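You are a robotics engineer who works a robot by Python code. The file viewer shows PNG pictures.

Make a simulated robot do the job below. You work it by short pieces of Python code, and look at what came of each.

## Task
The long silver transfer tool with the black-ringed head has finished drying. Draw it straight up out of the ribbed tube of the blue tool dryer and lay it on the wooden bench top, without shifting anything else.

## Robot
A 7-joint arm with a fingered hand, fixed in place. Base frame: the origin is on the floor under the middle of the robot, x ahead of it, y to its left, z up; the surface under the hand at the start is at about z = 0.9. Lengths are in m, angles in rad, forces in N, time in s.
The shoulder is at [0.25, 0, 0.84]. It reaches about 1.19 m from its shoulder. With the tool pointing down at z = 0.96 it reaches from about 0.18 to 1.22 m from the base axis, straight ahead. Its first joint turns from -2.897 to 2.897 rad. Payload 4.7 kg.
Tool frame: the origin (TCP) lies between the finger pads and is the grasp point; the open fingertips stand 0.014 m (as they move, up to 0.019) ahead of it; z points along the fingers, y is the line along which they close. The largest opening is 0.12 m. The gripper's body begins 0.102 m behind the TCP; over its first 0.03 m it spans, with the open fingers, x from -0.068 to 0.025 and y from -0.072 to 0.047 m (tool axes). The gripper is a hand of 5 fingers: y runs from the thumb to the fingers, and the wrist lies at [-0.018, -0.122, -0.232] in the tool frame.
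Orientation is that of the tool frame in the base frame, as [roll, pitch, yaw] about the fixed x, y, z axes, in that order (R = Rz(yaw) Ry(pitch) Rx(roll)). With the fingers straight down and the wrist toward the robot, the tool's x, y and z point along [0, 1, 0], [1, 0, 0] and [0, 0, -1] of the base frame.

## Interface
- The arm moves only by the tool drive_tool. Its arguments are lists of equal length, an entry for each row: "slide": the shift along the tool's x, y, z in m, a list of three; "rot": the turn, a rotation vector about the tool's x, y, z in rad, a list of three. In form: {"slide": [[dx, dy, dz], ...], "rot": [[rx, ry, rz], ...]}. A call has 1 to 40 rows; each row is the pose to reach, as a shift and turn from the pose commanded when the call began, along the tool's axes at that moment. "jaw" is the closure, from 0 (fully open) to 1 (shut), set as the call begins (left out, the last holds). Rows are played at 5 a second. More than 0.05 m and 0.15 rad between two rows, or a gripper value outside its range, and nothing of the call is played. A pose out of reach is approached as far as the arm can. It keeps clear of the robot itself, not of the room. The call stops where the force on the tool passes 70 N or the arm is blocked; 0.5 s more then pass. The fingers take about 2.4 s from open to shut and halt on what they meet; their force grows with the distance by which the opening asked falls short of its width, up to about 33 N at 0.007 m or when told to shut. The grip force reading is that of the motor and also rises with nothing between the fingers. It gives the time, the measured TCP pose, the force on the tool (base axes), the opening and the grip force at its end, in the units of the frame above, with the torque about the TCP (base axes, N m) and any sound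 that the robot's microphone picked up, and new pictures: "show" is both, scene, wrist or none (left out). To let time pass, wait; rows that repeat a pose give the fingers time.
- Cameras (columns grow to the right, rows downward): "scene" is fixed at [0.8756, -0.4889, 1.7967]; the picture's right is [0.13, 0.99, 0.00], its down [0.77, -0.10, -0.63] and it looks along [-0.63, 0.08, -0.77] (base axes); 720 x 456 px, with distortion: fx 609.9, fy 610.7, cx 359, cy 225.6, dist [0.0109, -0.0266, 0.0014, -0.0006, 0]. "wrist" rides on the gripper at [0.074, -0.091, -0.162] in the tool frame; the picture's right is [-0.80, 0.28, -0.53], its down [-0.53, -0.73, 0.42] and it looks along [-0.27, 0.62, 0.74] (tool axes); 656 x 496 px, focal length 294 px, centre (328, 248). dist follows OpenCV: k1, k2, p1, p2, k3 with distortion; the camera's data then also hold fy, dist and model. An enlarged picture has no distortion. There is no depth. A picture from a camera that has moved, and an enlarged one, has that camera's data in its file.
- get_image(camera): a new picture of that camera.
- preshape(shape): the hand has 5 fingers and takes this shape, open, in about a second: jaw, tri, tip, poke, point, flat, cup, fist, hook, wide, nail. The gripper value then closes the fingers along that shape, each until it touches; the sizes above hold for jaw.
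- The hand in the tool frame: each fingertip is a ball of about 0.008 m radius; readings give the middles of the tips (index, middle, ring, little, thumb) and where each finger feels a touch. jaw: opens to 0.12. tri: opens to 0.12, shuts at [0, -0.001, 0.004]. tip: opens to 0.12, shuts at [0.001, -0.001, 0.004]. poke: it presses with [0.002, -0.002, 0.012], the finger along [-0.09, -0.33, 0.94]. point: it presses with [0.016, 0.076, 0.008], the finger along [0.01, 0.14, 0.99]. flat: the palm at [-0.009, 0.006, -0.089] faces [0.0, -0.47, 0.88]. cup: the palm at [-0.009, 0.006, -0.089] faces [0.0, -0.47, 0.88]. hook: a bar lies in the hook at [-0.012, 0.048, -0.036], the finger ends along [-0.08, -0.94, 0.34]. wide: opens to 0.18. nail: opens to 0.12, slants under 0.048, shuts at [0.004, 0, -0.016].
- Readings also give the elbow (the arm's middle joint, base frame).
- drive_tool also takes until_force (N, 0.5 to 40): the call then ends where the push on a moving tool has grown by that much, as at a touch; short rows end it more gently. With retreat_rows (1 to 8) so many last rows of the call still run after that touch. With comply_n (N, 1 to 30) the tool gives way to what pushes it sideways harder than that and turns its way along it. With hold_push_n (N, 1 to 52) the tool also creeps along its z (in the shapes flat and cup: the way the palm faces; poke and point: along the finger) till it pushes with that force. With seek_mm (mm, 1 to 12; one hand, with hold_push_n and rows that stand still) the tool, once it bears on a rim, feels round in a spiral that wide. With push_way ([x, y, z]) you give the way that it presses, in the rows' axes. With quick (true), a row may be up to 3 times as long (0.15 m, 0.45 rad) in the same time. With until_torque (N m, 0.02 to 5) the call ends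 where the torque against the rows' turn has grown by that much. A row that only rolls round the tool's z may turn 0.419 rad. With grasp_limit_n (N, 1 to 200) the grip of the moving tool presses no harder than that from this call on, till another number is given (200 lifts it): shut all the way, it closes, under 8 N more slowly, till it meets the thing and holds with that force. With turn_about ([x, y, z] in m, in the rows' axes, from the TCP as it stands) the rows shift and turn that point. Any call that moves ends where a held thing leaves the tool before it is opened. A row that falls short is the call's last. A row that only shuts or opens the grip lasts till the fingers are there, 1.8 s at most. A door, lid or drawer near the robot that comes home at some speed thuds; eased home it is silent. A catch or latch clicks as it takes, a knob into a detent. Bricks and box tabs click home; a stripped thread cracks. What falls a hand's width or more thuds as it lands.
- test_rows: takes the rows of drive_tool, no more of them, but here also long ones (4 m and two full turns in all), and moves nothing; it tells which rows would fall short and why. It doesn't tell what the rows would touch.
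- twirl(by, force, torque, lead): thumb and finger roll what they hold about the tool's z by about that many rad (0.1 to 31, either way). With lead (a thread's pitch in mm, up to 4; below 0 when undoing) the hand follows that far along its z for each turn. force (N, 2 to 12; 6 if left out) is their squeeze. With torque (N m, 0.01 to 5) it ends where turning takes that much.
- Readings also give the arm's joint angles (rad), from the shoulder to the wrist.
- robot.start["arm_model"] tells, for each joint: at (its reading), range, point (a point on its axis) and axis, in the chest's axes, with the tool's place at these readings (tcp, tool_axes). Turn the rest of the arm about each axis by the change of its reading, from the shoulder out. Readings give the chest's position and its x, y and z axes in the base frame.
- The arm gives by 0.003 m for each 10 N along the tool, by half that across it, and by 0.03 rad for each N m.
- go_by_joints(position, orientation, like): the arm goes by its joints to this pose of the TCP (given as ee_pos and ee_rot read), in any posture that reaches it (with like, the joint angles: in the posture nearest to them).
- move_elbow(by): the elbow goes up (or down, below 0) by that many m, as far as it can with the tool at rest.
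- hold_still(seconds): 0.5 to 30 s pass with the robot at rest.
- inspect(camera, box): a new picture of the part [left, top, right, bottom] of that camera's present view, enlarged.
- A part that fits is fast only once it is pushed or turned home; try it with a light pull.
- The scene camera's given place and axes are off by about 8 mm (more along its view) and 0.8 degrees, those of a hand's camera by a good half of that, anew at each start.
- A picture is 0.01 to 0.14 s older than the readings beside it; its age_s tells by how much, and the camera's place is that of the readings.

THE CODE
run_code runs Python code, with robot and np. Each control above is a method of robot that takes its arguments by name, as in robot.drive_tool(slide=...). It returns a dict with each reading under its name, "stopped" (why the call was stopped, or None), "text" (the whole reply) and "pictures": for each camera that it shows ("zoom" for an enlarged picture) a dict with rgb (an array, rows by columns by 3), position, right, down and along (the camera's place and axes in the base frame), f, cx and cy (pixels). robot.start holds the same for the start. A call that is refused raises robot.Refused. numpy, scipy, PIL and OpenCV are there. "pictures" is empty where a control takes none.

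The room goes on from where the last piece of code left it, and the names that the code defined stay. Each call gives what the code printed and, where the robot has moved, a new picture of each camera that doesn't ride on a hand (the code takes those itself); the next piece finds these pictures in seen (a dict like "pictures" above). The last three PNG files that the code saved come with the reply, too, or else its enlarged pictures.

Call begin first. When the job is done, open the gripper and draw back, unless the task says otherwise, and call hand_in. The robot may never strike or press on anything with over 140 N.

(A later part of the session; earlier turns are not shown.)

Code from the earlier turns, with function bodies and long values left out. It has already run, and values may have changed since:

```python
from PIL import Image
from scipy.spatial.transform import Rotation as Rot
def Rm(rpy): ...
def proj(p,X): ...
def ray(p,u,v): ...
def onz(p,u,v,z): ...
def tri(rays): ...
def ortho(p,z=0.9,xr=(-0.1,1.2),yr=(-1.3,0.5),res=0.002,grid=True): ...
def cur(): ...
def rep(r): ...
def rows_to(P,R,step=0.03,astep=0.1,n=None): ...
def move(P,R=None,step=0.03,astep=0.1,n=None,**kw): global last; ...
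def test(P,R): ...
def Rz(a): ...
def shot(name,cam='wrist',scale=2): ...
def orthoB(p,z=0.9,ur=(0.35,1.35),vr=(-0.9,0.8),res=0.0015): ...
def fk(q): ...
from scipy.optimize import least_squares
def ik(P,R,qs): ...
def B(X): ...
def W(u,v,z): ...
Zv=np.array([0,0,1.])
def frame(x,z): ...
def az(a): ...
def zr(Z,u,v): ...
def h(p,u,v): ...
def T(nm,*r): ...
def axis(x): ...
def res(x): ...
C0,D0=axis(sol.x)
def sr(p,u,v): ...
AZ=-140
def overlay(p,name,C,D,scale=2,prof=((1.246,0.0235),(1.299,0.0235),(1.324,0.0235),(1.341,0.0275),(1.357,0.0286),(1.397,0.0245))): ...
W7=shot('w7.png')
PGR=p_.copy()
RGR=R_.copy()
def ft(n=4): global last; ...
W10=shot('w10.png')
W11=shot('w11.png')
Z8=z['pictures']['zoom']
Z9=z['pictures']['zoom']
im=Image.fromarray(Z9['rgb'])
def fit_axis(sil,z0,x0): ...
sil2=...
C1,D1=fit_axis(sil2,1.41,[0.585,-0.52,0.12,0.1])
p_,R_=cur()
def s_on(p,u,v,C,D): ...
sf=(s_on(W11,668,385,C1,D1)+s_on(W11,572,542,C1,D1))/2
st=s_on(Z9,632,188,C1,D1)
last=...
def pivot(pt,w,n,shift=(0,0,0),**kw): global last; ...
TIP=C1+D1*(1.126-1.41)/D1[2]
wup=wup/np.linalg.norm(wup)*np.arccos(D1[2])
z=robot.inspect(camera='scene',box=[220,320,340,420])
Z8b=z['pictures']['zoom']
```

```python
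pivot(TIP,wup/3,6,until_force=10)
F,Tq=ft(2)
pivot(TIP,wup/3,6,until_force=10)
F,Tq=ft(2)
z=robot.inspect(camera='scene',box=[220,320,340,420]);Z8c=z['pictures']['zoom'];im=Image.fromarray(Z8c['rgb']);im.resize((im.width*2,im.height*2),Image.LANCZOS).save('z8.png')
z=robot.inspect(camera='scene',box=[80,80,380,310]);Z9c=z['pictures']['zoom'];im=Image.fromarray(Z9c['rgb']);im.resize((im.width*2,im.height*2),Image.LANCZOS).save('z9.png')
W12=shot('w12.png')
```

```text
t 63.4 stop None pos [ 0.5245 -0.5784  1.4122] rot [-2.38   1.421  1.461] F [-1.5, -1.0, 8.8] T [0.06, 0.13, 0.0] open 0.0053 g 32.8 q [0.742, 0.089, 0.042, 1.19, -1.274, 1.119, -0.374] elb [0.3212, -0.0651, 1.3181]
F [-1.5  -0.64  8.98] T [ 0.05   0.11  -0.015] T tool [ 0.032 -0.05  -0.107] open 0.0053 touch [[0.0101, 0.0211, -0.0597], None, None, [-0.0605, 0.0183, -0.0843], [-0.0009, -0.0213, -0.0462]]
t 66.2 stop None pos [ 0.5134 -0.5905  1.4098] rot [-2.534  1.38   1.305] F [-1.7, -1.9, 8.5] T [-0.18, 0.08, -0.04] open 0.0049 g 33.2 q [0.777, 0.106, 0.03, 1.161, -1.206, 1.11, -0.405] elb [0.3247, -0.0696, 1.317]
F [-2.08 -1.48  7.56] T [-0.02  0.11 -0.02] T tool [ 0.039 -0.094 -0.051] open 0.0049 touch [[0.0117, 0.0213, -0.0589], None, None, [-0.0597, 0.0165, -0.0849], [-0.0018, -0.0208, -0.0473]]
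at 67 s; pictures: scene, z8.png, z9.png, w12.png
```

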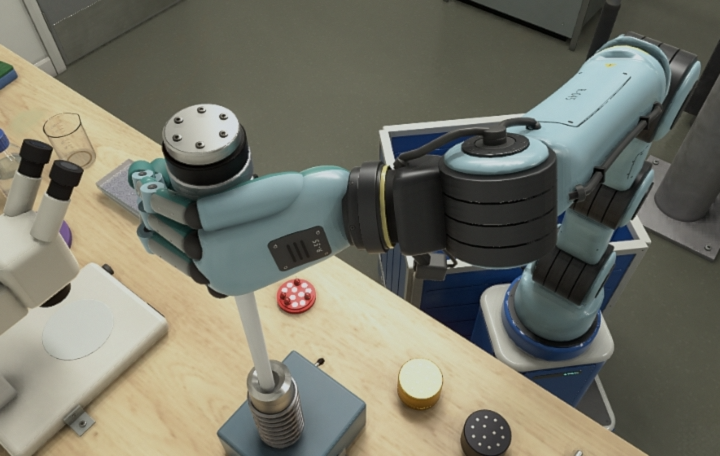

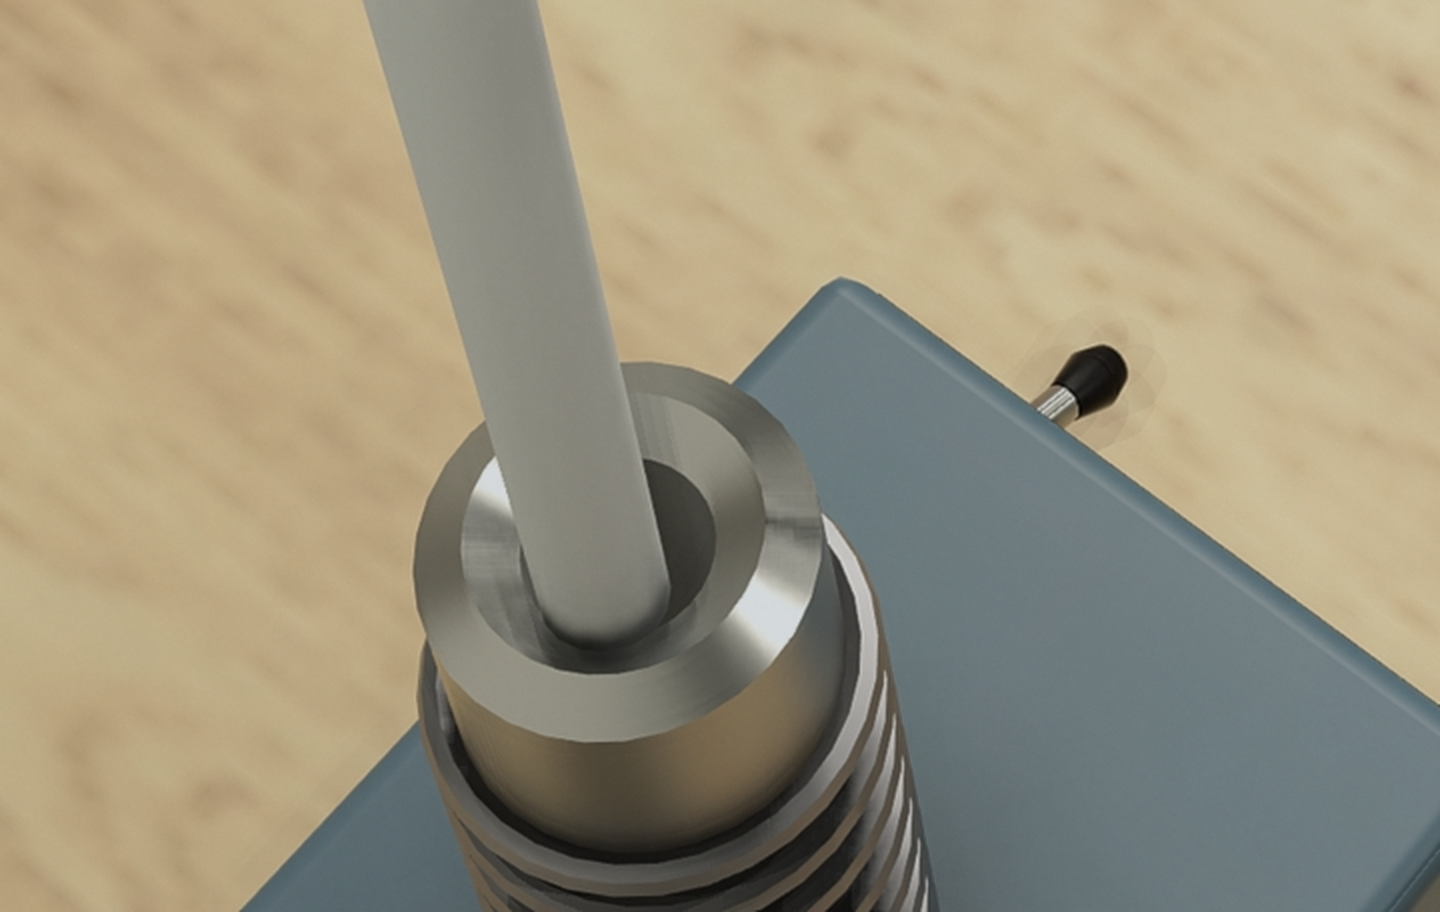

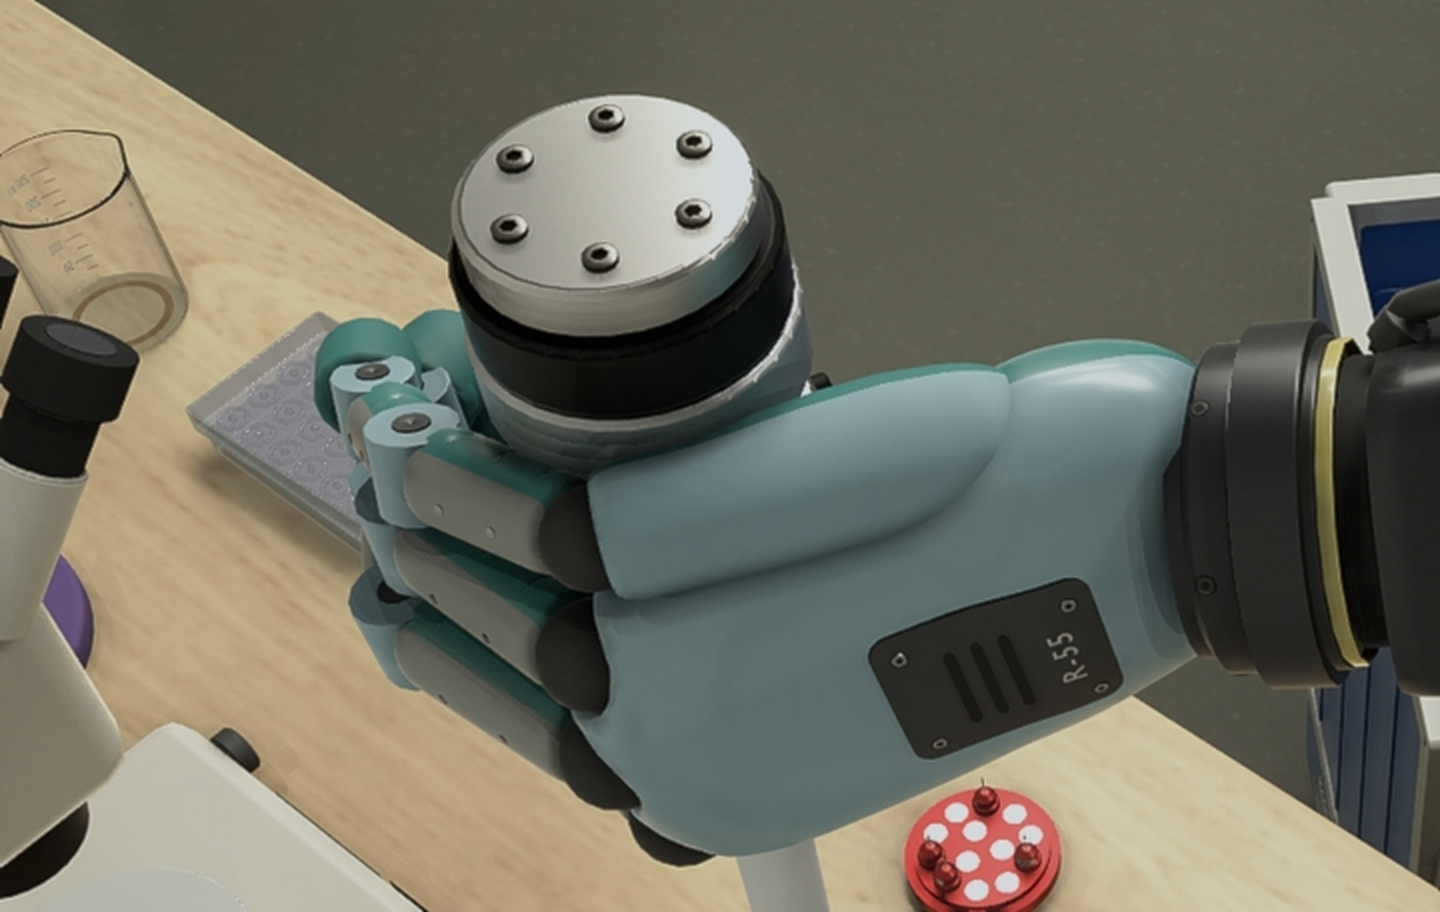

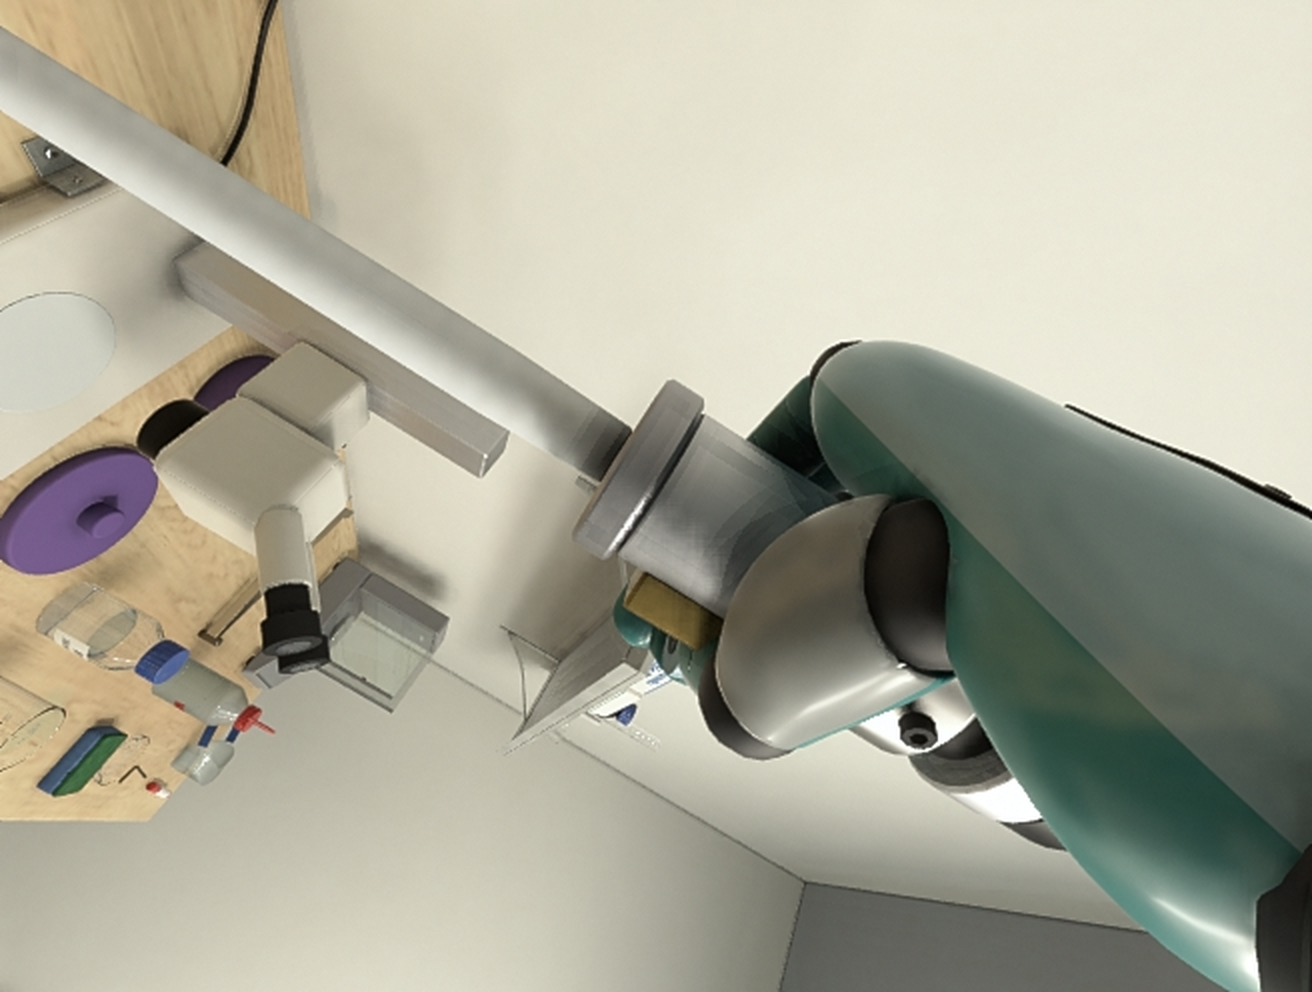

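```python
def shift(d,n=3,**kw):
    global last
    p0,R0=cur();d=R0.T@np.array(d)
    last=robot.drive_tool(slide=[list(map(float,d*(i+1)/n)) for i in range(n)],rot=[[0,0,0]]*n,**kw);rep(last);return last
for i in range(3):
    f=F[:2]/np.linalg.norm(F[:2])
    shift([f[0]*0.003,f[1]*0.003,0.0005]);F,Tq=ft(2)
    if np.linalg.norm(F[:2])<0.7:break
z=robot.inspect(camera='scene',box=[220,320,340,420]);Image.fromarray(z['pictures']['zoom']['rgb']).save('z8.png')
```

```text
t 68.2 stop None pos [ 0.5114 -0.5917  1.4073] rot [-2.535  1.372  1.305] F [-1.4, -0.7, 6.1] T [0.12, -0.01, 0.0] open 0.0043 g 33.6 q [0.785, 0.108, 0.028, 1.159, -1.192, 1.108, -0.415] elb [0.323, -0.073, 1.317]
F [-1.03 -1.12  7.07] T [ 0.075 -0.005 -0.01 ] T tool [ 0.013  0.053 -0.052] open 0.0043 touch [[0.0106, 0.0215, -0.0603], None, None, [-0.0608, 0.018, -0.0842], [-0.0012, -0.0213, -0.0482]]
t 70.1 stop None pos [ 0.5109 -0.5949  1.4091] rot [-2.528  1.371  1.312] F [-0.5, 0.2, 5.6] T [0.07, -0.01, -0.03] open 0.0038 g 33.1 q [0.791, 0.108, 0.028, 1.157, -1.187, 1.105, -0.419] elb [0.323, -0.073, 1.317]
F [-0.77 -0.22  5.46] T [ 0.095 -0.05   0.   ] T tool [-0.005  0.099 -0.041] open 0.0038 touch [[0.0112, 0.0213, -0.0595], None, None, [-0.0603, 0.0177, -0.0841], [-0.0012, -0.0213, -0.0493]]
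t 72.1 stop None pos [ 0.5084 -0.5961  1.4063] rot [-2.531  1.368  1.31 ] F [-1.4, -0.3, 4.5] T [0.18, -0.05, 0.03] open 0.0042 g 33.3 q [0.796, 0.108, 0.028, 1.157, -1.182, 1.098, -0.424] elb [0.3199, -0.0711, 1.3228]
F [-0.82  0.24  5.07] T [ 0.165 -0.055  0.035] T tool [-0.036  0.144 -0.097] open 0.0042 touch [[0.0102, 0.0205, -0.0599], None, None, [-0.0608, 0.019, -0.0803], [-0.0008, -0.022, -0.0498]]
at 73 s; pictures: scene, z8.png
```

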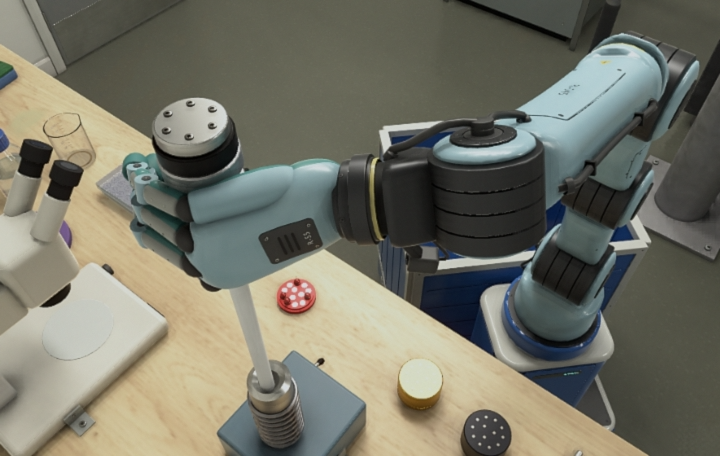

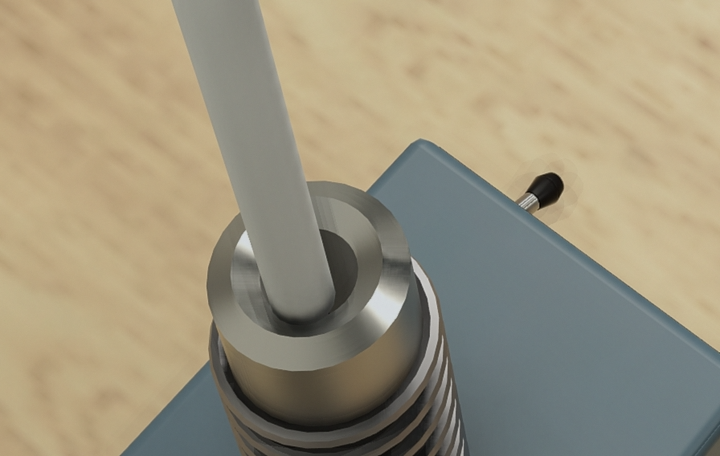

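```python
ims=[]
for i in range(4):
    shift([-0.0005,0.001,0.0015],n=2);F,Tq=ft(2)
    ims.append(robot.inspect(camera='scene',box=[220,320,340,420])['pictures']['zoom']['rgb'])
    if F[2]<-5:break
while len(ims)<4: ims.append(ims[-1]*0)
Image.fromarray(np.vstack([np.hstack(ims[:2]),np.hstack(ims[2:])])).save('z8.png')
```

```text
t 74.0 stop None pos [ 0.5073 -0.5951  1.4092] rot [-2.537  1.371  1.304] F [-0.6, -0.2, 3.2] T [0.03, -0.05, -0.02] open 0.0042 g 33.2 q [0.796, 0.103, 0.03, 1.162, -1.185, 1.098, -0.421] elb [0.3197, -0.0737, 1.3178]
F [-0.21  0.12  2.9 ] T [ 0.01  -0.045 -0.02 ] T tool [0.012 0.043 0.024] open 0.0042 touch [[0.0118, 0.0209, -0.0606], None, None, [-0.061, 0.0177, -0.0819], [-0.001, -0.0215, -0.0498]]
t 75.4 stop None pos [ 0.5074 -0.5951  1.4093] rot [-2.53   1.37   1.311] F [-0.8, 0.2, 1.1] T [-0.04, 0.05, -0.01] open 0.0042 g 33.3 q [0.796, 0.105, 0.028, 1.162, -1.185, 1.098, -0.422] elb [0.3208, -0.0694, 1.32]
F [-0.42 -0.27  2.47] T [0.035 0.    0.02 ] T tool [-0.018  0.02  -0.03 ] open 0.0042 touch [[0.0105, 0.0201, -0.0599], None, None, [-0.0623, 0.0192, -0.0774], [-0.0009, -0.0219, -0.0496]]
t 77.1 stop None pos [ 0.5061 -0.5941  1.4086] rot [-2.523  1.371  1.318] F [-0.3, 0.4, 0.2] T [-0.12, 0.08, -0.01] open 0.0042 g 33.2 q [0.794, 0.103, 0.03, 1.162, -1.187, 1.1, -0.424] elb [0.3208, -0.0694, 1.32]
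F [-0.41  0.08 -1.66] T [-0.13   0.135  0.   ] T tool [ 0.02  -0.186  0.015] open 0.0041 touch [[0.0104, 0.0212, -0.0597], None, None, [-0.063, 0.0199, -0.073], [-0.0014, -0.0216, -0.0507]]
t 79.0 stop None pos [ 0.5056 -0.5936  1.4091] rot [-2.492  1.377  1.347] F [0.2, -0.7, -6.0] T [-0.24, 0.33, -0.03] open 0.0041 g 32.8 q [0.794, 0.099, 0.03, 1.168, -1.194, 1.1, -0.424] elb [0.3193, -0.0663, 1.3192]
F [-0.3 -0.2 -6. ] T [-0.295  0.4    0.02 ] T tool [ 0.044 -0.495 -0.029] open 0.0038 touch [[0.0117, 0.0212, -0.06], None, None, [-0.062, 0.0191, -0.0741], [-0.0006, -0.0223, -0.0511]]
at 80 s; pictures: scene, z8.png
```

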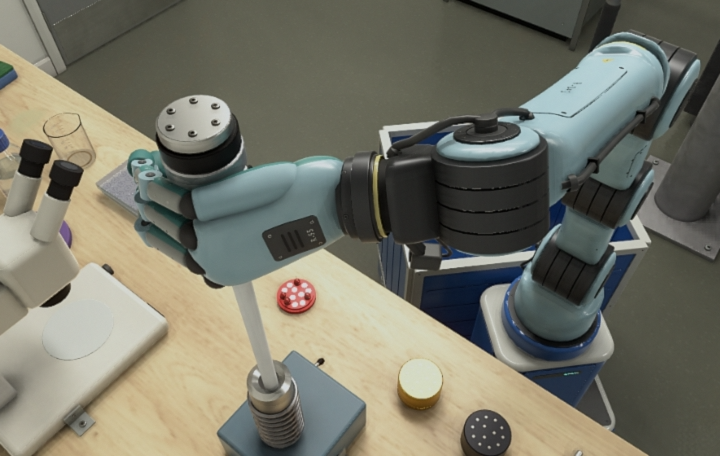

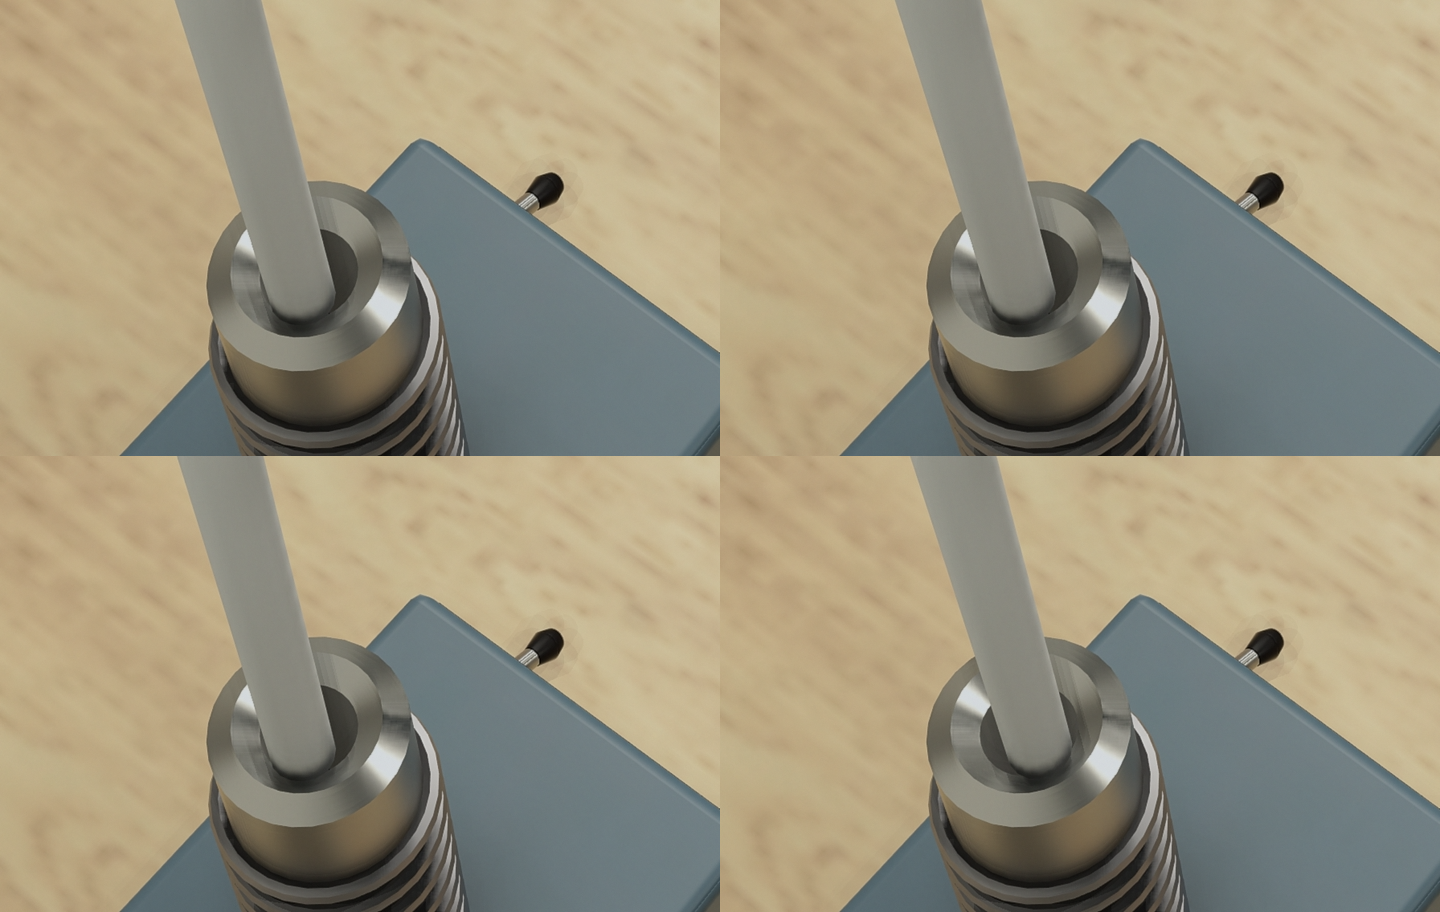

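```python
Rg=frame(-D0,az(AZ))
def in_tool(pic,P,R,u,v,x):
    o,d=h(pic,u,v);o=R.T@(o-P);d=R.T@d;return (o+d*(x-o[0])/d[0]).round(4)
for uv in [(603,680),(575,680),(610,645),(585,657)]: print(uv,in_tool(W7,PGR,RGR,*uv,0.012))
shift([0,0,0.03],n=6,until_force=6);F,Tq=ft(8)
p_,R_=cur();M1=(p_,R_,F,Tq)
z=robot.inspect(camera='scene',box=[200,300,340,420]);Z10=z['pictures']['zoom'];im=Image.fromarray(Z10['rgb']);im.resize((im.width*2,im.height*2),Image.LANCZOS).save('z8.png')
W13=shot('w13.png')
Image.fromarray(W10['rgb'][290:410,260:370]).resize((880,960),Image.LANCZOS).save('c.png')
```

```text
(603, 680) [ 0.012  -0.0289 -0.0042]
(575, 680) [ 0.012  -0.0239  0.0194]
(610, 645) [ 0.012  -0.0163  0.0001]
(585, 657) [ 0.012  -0.0159  0.0183]
t 81.9 stop None pos [ 0.5066 -0.5933  1.4388] rot [-2.525  1.366  1.315] F [0.8, 0.3, -6.6] T [-0.26, 0.28, 0.02] open 0.0037 g 32.9 q [0.794, 0.155, -0.01, 1.063, -1.141, 1.138, -0.513] elb [0.3305, -0.0821, 1.3137]
F [ 0.03 -0.02 -6.12] T [-0.231  0.292 -0.004] T tool [ 0.049 -0.37  -0.007] open 0.0037 touch [[0.0109, 0.0201, -0.0611], None, None, [-0.0628, 0.0195, -0.0726], [-0.001, -0.022, -0.0524]]
at 86 s; pictures: scene, z8.png, w13.png, c.png
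```

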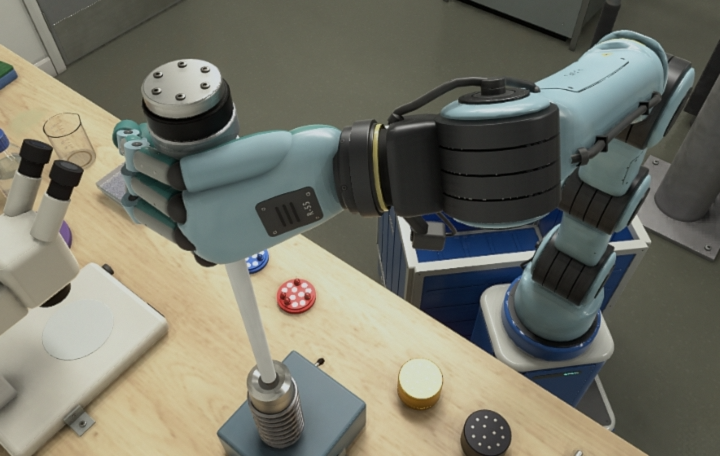

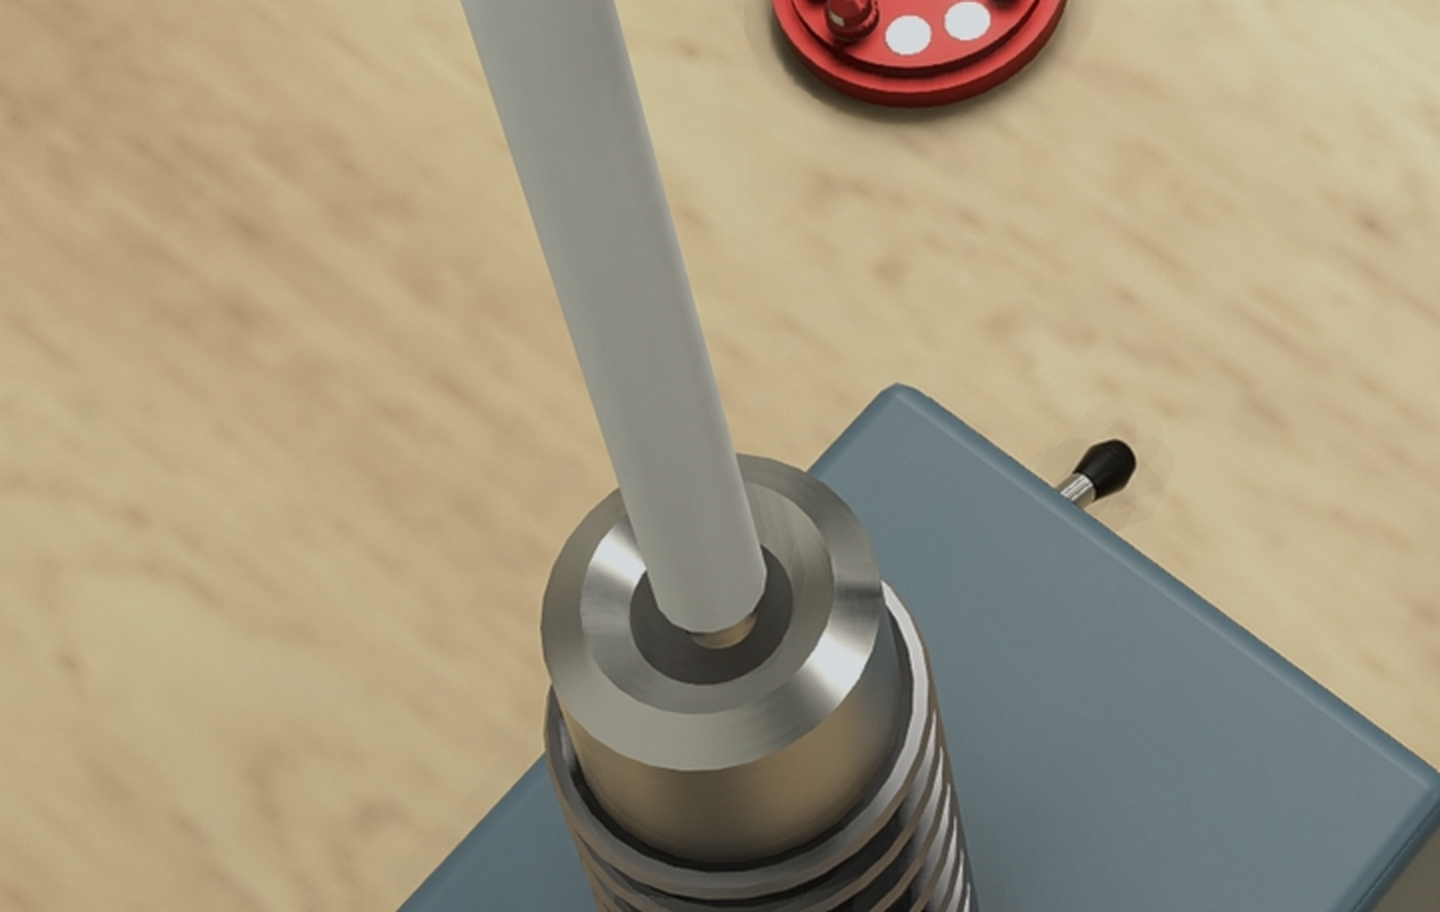

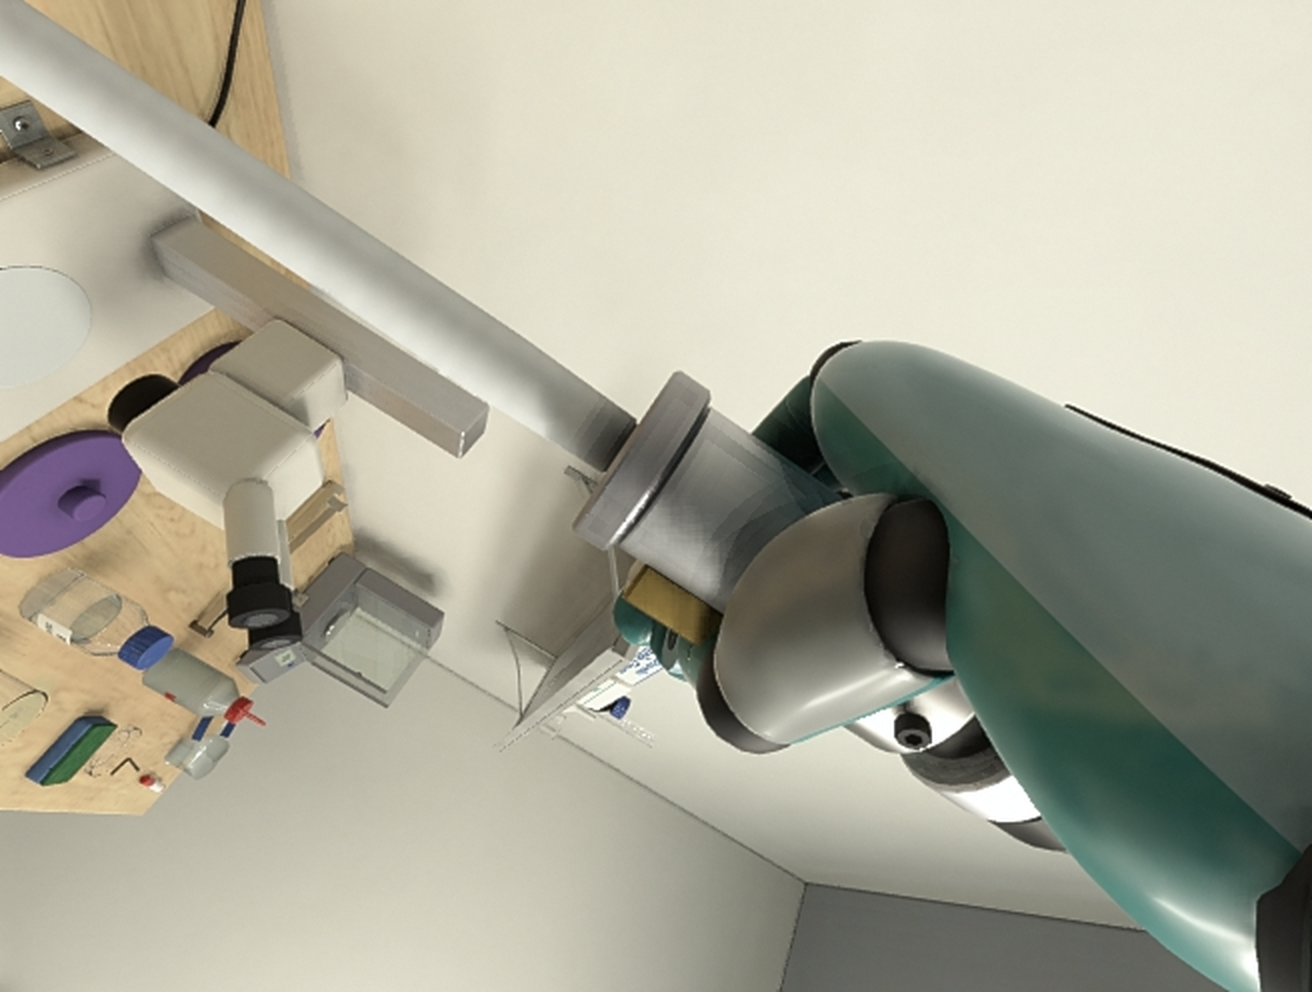

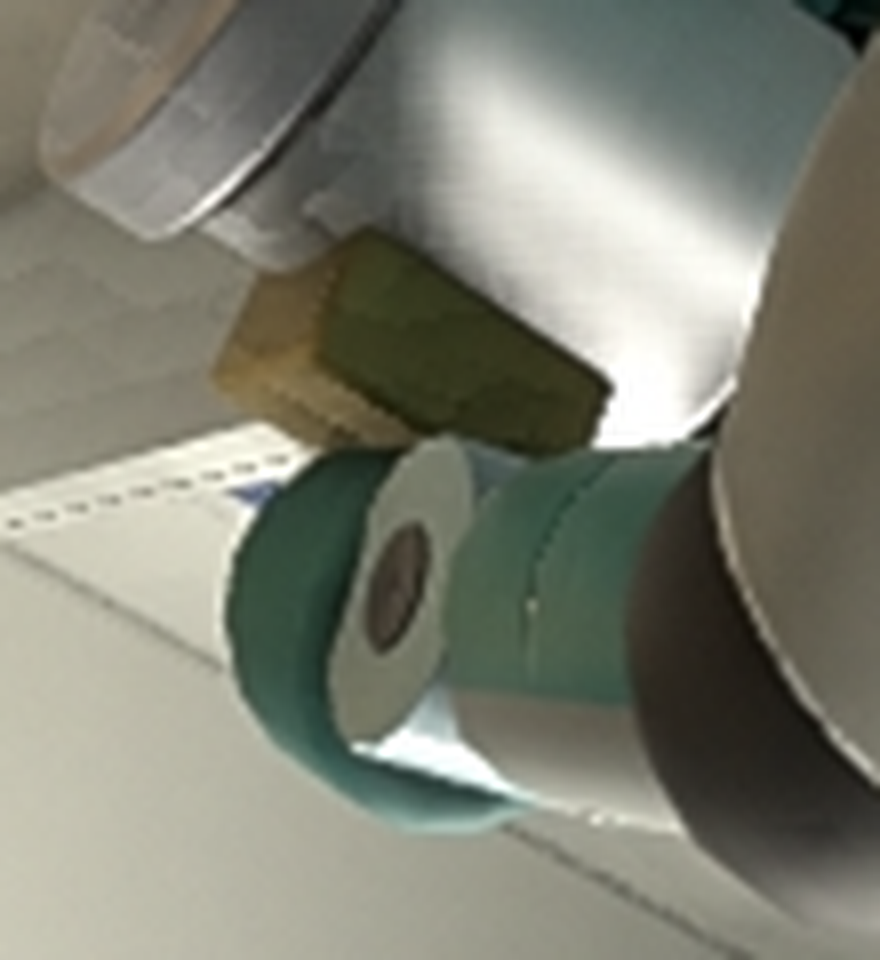

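```python
p_,R_=cur();test(p_+[0,0,0.06],R_)
shift([0,0,0.06],n=10,until_force=6);F,Tq=ft(10)
p_,R_=cur();M1=(p_,R_,F,Tq);print(last['fingertips'])
z=robot.inspect(camera='scene',box=[190,280,330,400]);Z11=z['pictures']['zoom'];im=Image.fromarray(Z11['rgb']);im.resize((im.width*2,im.height*2),Image.LANCZOS).save('z8.png')
z=robot.inspect(camera='scene',box=[0,0,320,240]);Z12=z['pictures']['zoom'];im=Image.fromarray(Z12['rgb']);im.resize((im.width*2,im.height*2),Image.LANCZOS).save('z9.png')
W14=shot('w14.png')
```

```text
every row is in reach
fingertips at the last pose, as now bent (base frame): [[0.504, -0.591, 1.494], [0.507, -0.605, 1.509], [0.506, -0.597, 1.531], [0.523, -0.605, 1.55], [0.511, -0.593, 1.506]]
t 88.9 stop None pos [ 0.5068 -0.5933  1.4969] rot [-2.525  1.366  1.315] F [0.5, -0.5, -6.0] T [-0.33, 0.25, -0.02] open 0.0037 g 33.8 q [0.794, 0.288, -0.096, 0.822, -1.072, 1.222, -0.696] elb [0.3621, -0.1114, 1.3035]
F [ 0.02  0.03 -5.99] T [-0.254  0.294 -0.   ] T tool [ 0.045 -0.386  0.009] open 0.0037 touch [[0.0112, 0.0208, -0.0609], None, None, [-0.0622, 0.0198, -0.0737], [-0.0026, -0.0221, -0.0531]]
[[0.0048, -0.0012, 0.0009], [-0.0119, 0.0088, 0.0051], [-0.0317, -0.0003, -0.0026], [-0.0517, 0.0141, -0.0143], [-0.0065, 0.0028, -0.0054]]
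at 94 s; pictures: scene, z8.png, z9.png, w14.png
```

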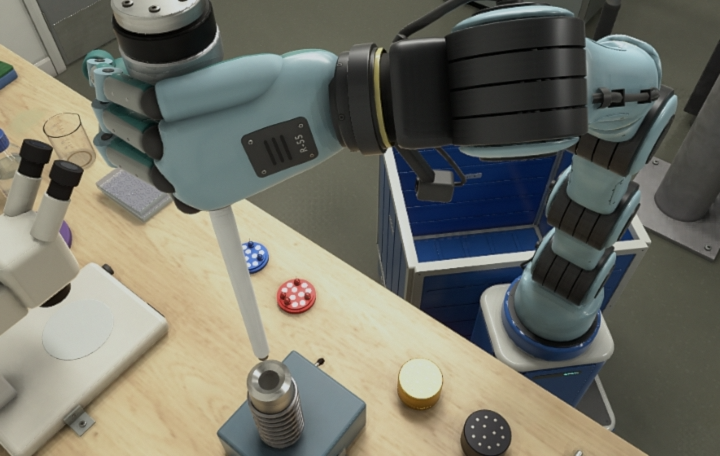

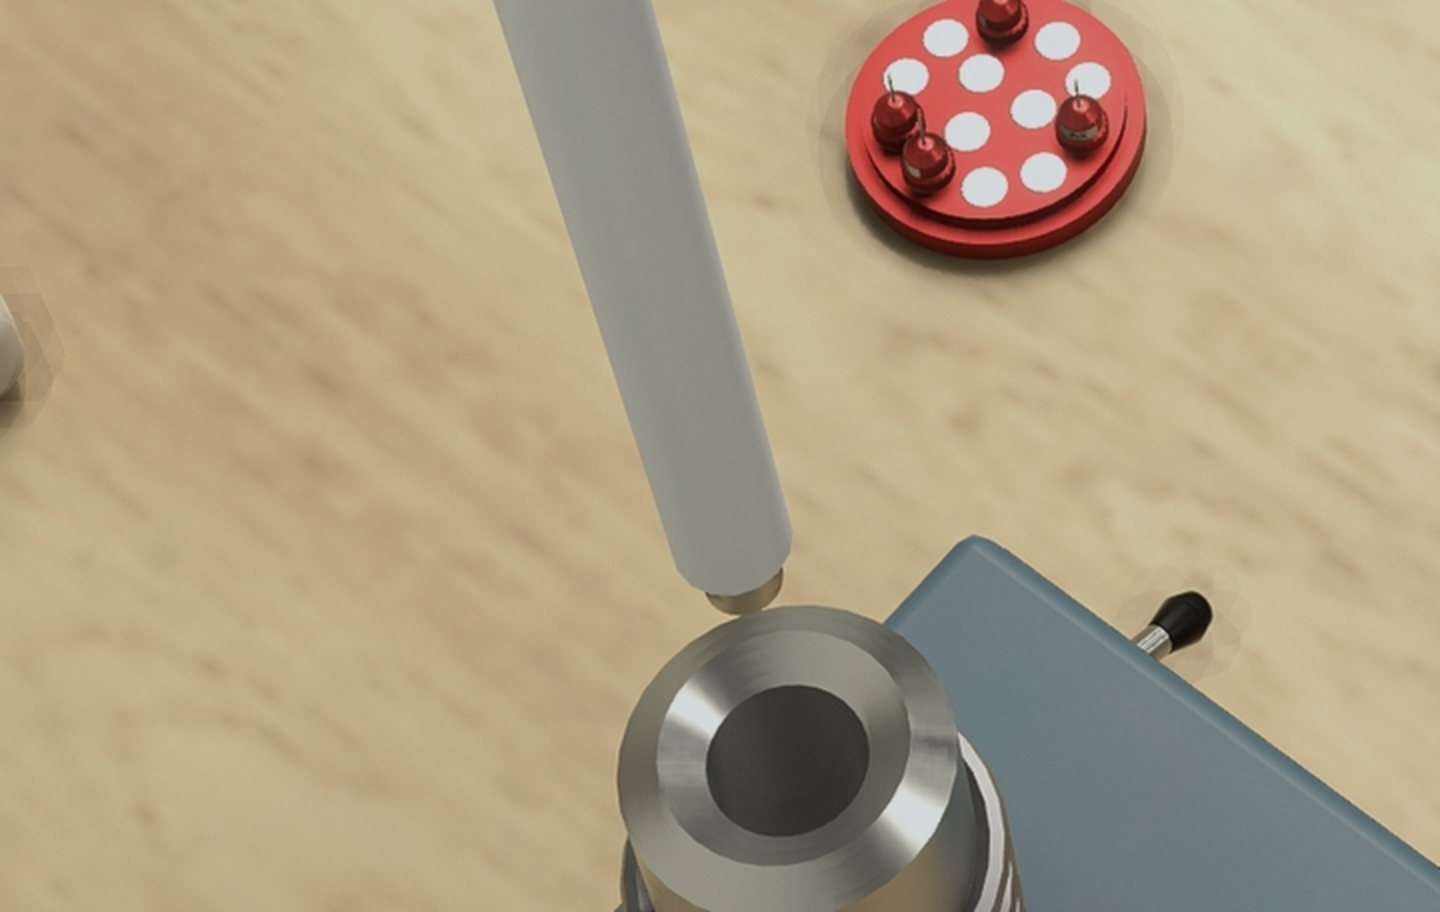

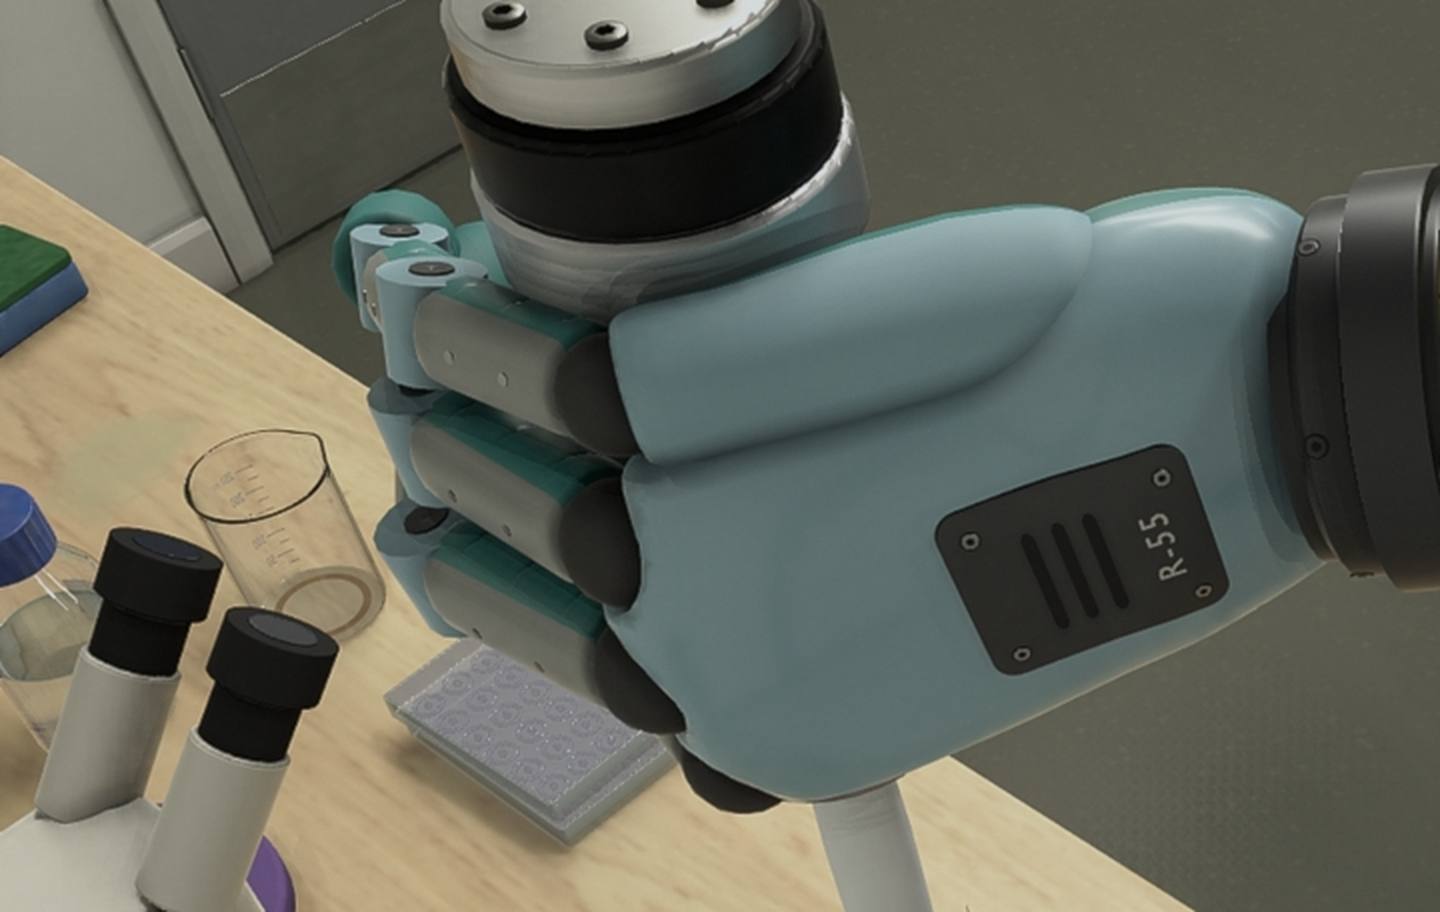

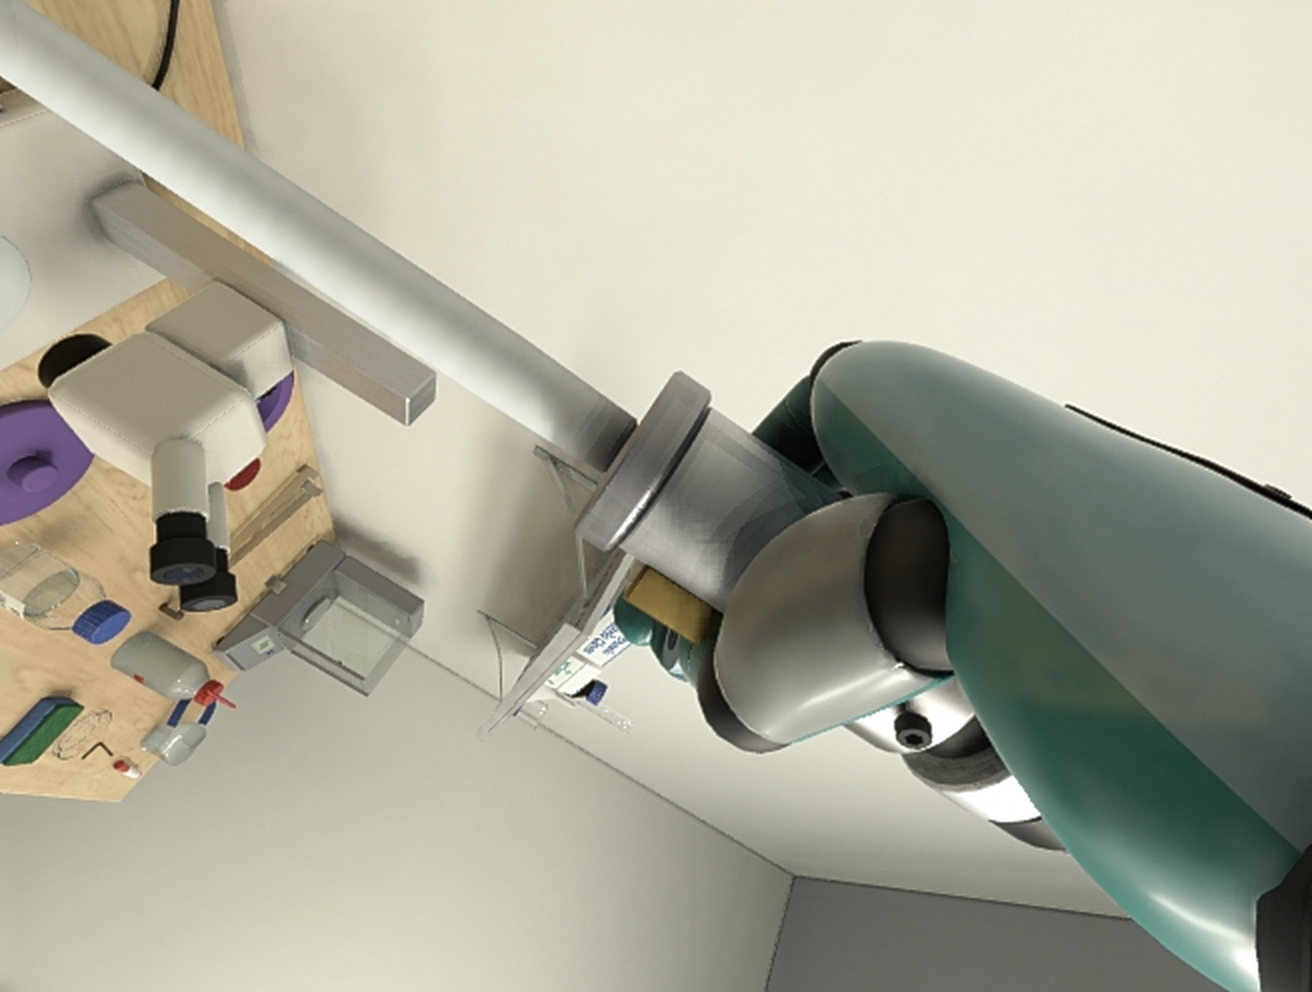

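```python
sil3=[(W14,14,0,'rod'),(W14,300,197,'rod'),(W14,630,415,'rod'),(W14,3,76,'rod'),(W14,595,469,'rod'),(W14,715,412,'silver'),(W14,800,468,'silver'),(W14,624,551,'silver'),
(Z11,497,10,'rod'),(Z11,672,550,'rod'),(Z11,654,10,'rod'),(Z11,791,520,'rod'),(Z12,816,803,'rod'),(Z12,900,790,'rod'),(Z12,444,80,'ring'),(Z12,832,40,'ring')]
C2,D2=fit_axis(sil3,1.5,[0.548,-0.553,0.0,0.0])
p_,R_=cur()
sf=(s_on(W14,680,372,C2,D2)+s_on(W14,577,528,C2,D2))/2
stip=s_on(Z11,745,580,C2,D2);ssh=s_on(Z11,733,540,C2,D2)
FL=R_.T@(C2+D2*sf-p_);DH=-R_.T@D2
print(C2,D2,'flange',C2+D2*sf,'tip',C2+D2*stip,'shoulder',C2+D2*ssh,'len below flange',sf-stip)
print('FL',FL,'DH',DH)
Y0=R_[:,1].copy();Y0[2]=0;Y0/=np.linalg.norm(Y0)
G=p_+R_@np.array([0,0,-0.058])
# which sign swings the fingers down?
w=-Y0*np.radians(25);print('z after',Rot.from_rotvec(w).as_matrix()@R_[:,2])
```

```text
[-0.5 -1.3 -0.4 -1.4 -1.1 -0.3  0.2 -0.2  0.  -0.6 -0.3 -0.4 -0.6 -0.2
 -0.6 -0.5]
[ 0.55288482 -0.55568096  1.5       ] [-0.02071097 -0.01893521  0.99960618] flange [ 0.55368788 -0.55494675  1.46124057] tip [ 0.55904502 -0.55004893  1.20268057] shoulder [ 0.55880748 -0.5502661   1.21414512] len below flange 0.25866186570054206
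FL [ 0.04468645  0.00533247 -0.05376307] DH [0.98350804 0.1166528  0.13821745]
z after [-0.74465189 -0.61202559  0.26630479]
at 94 s; pictures: none, as the robot has not moved
```

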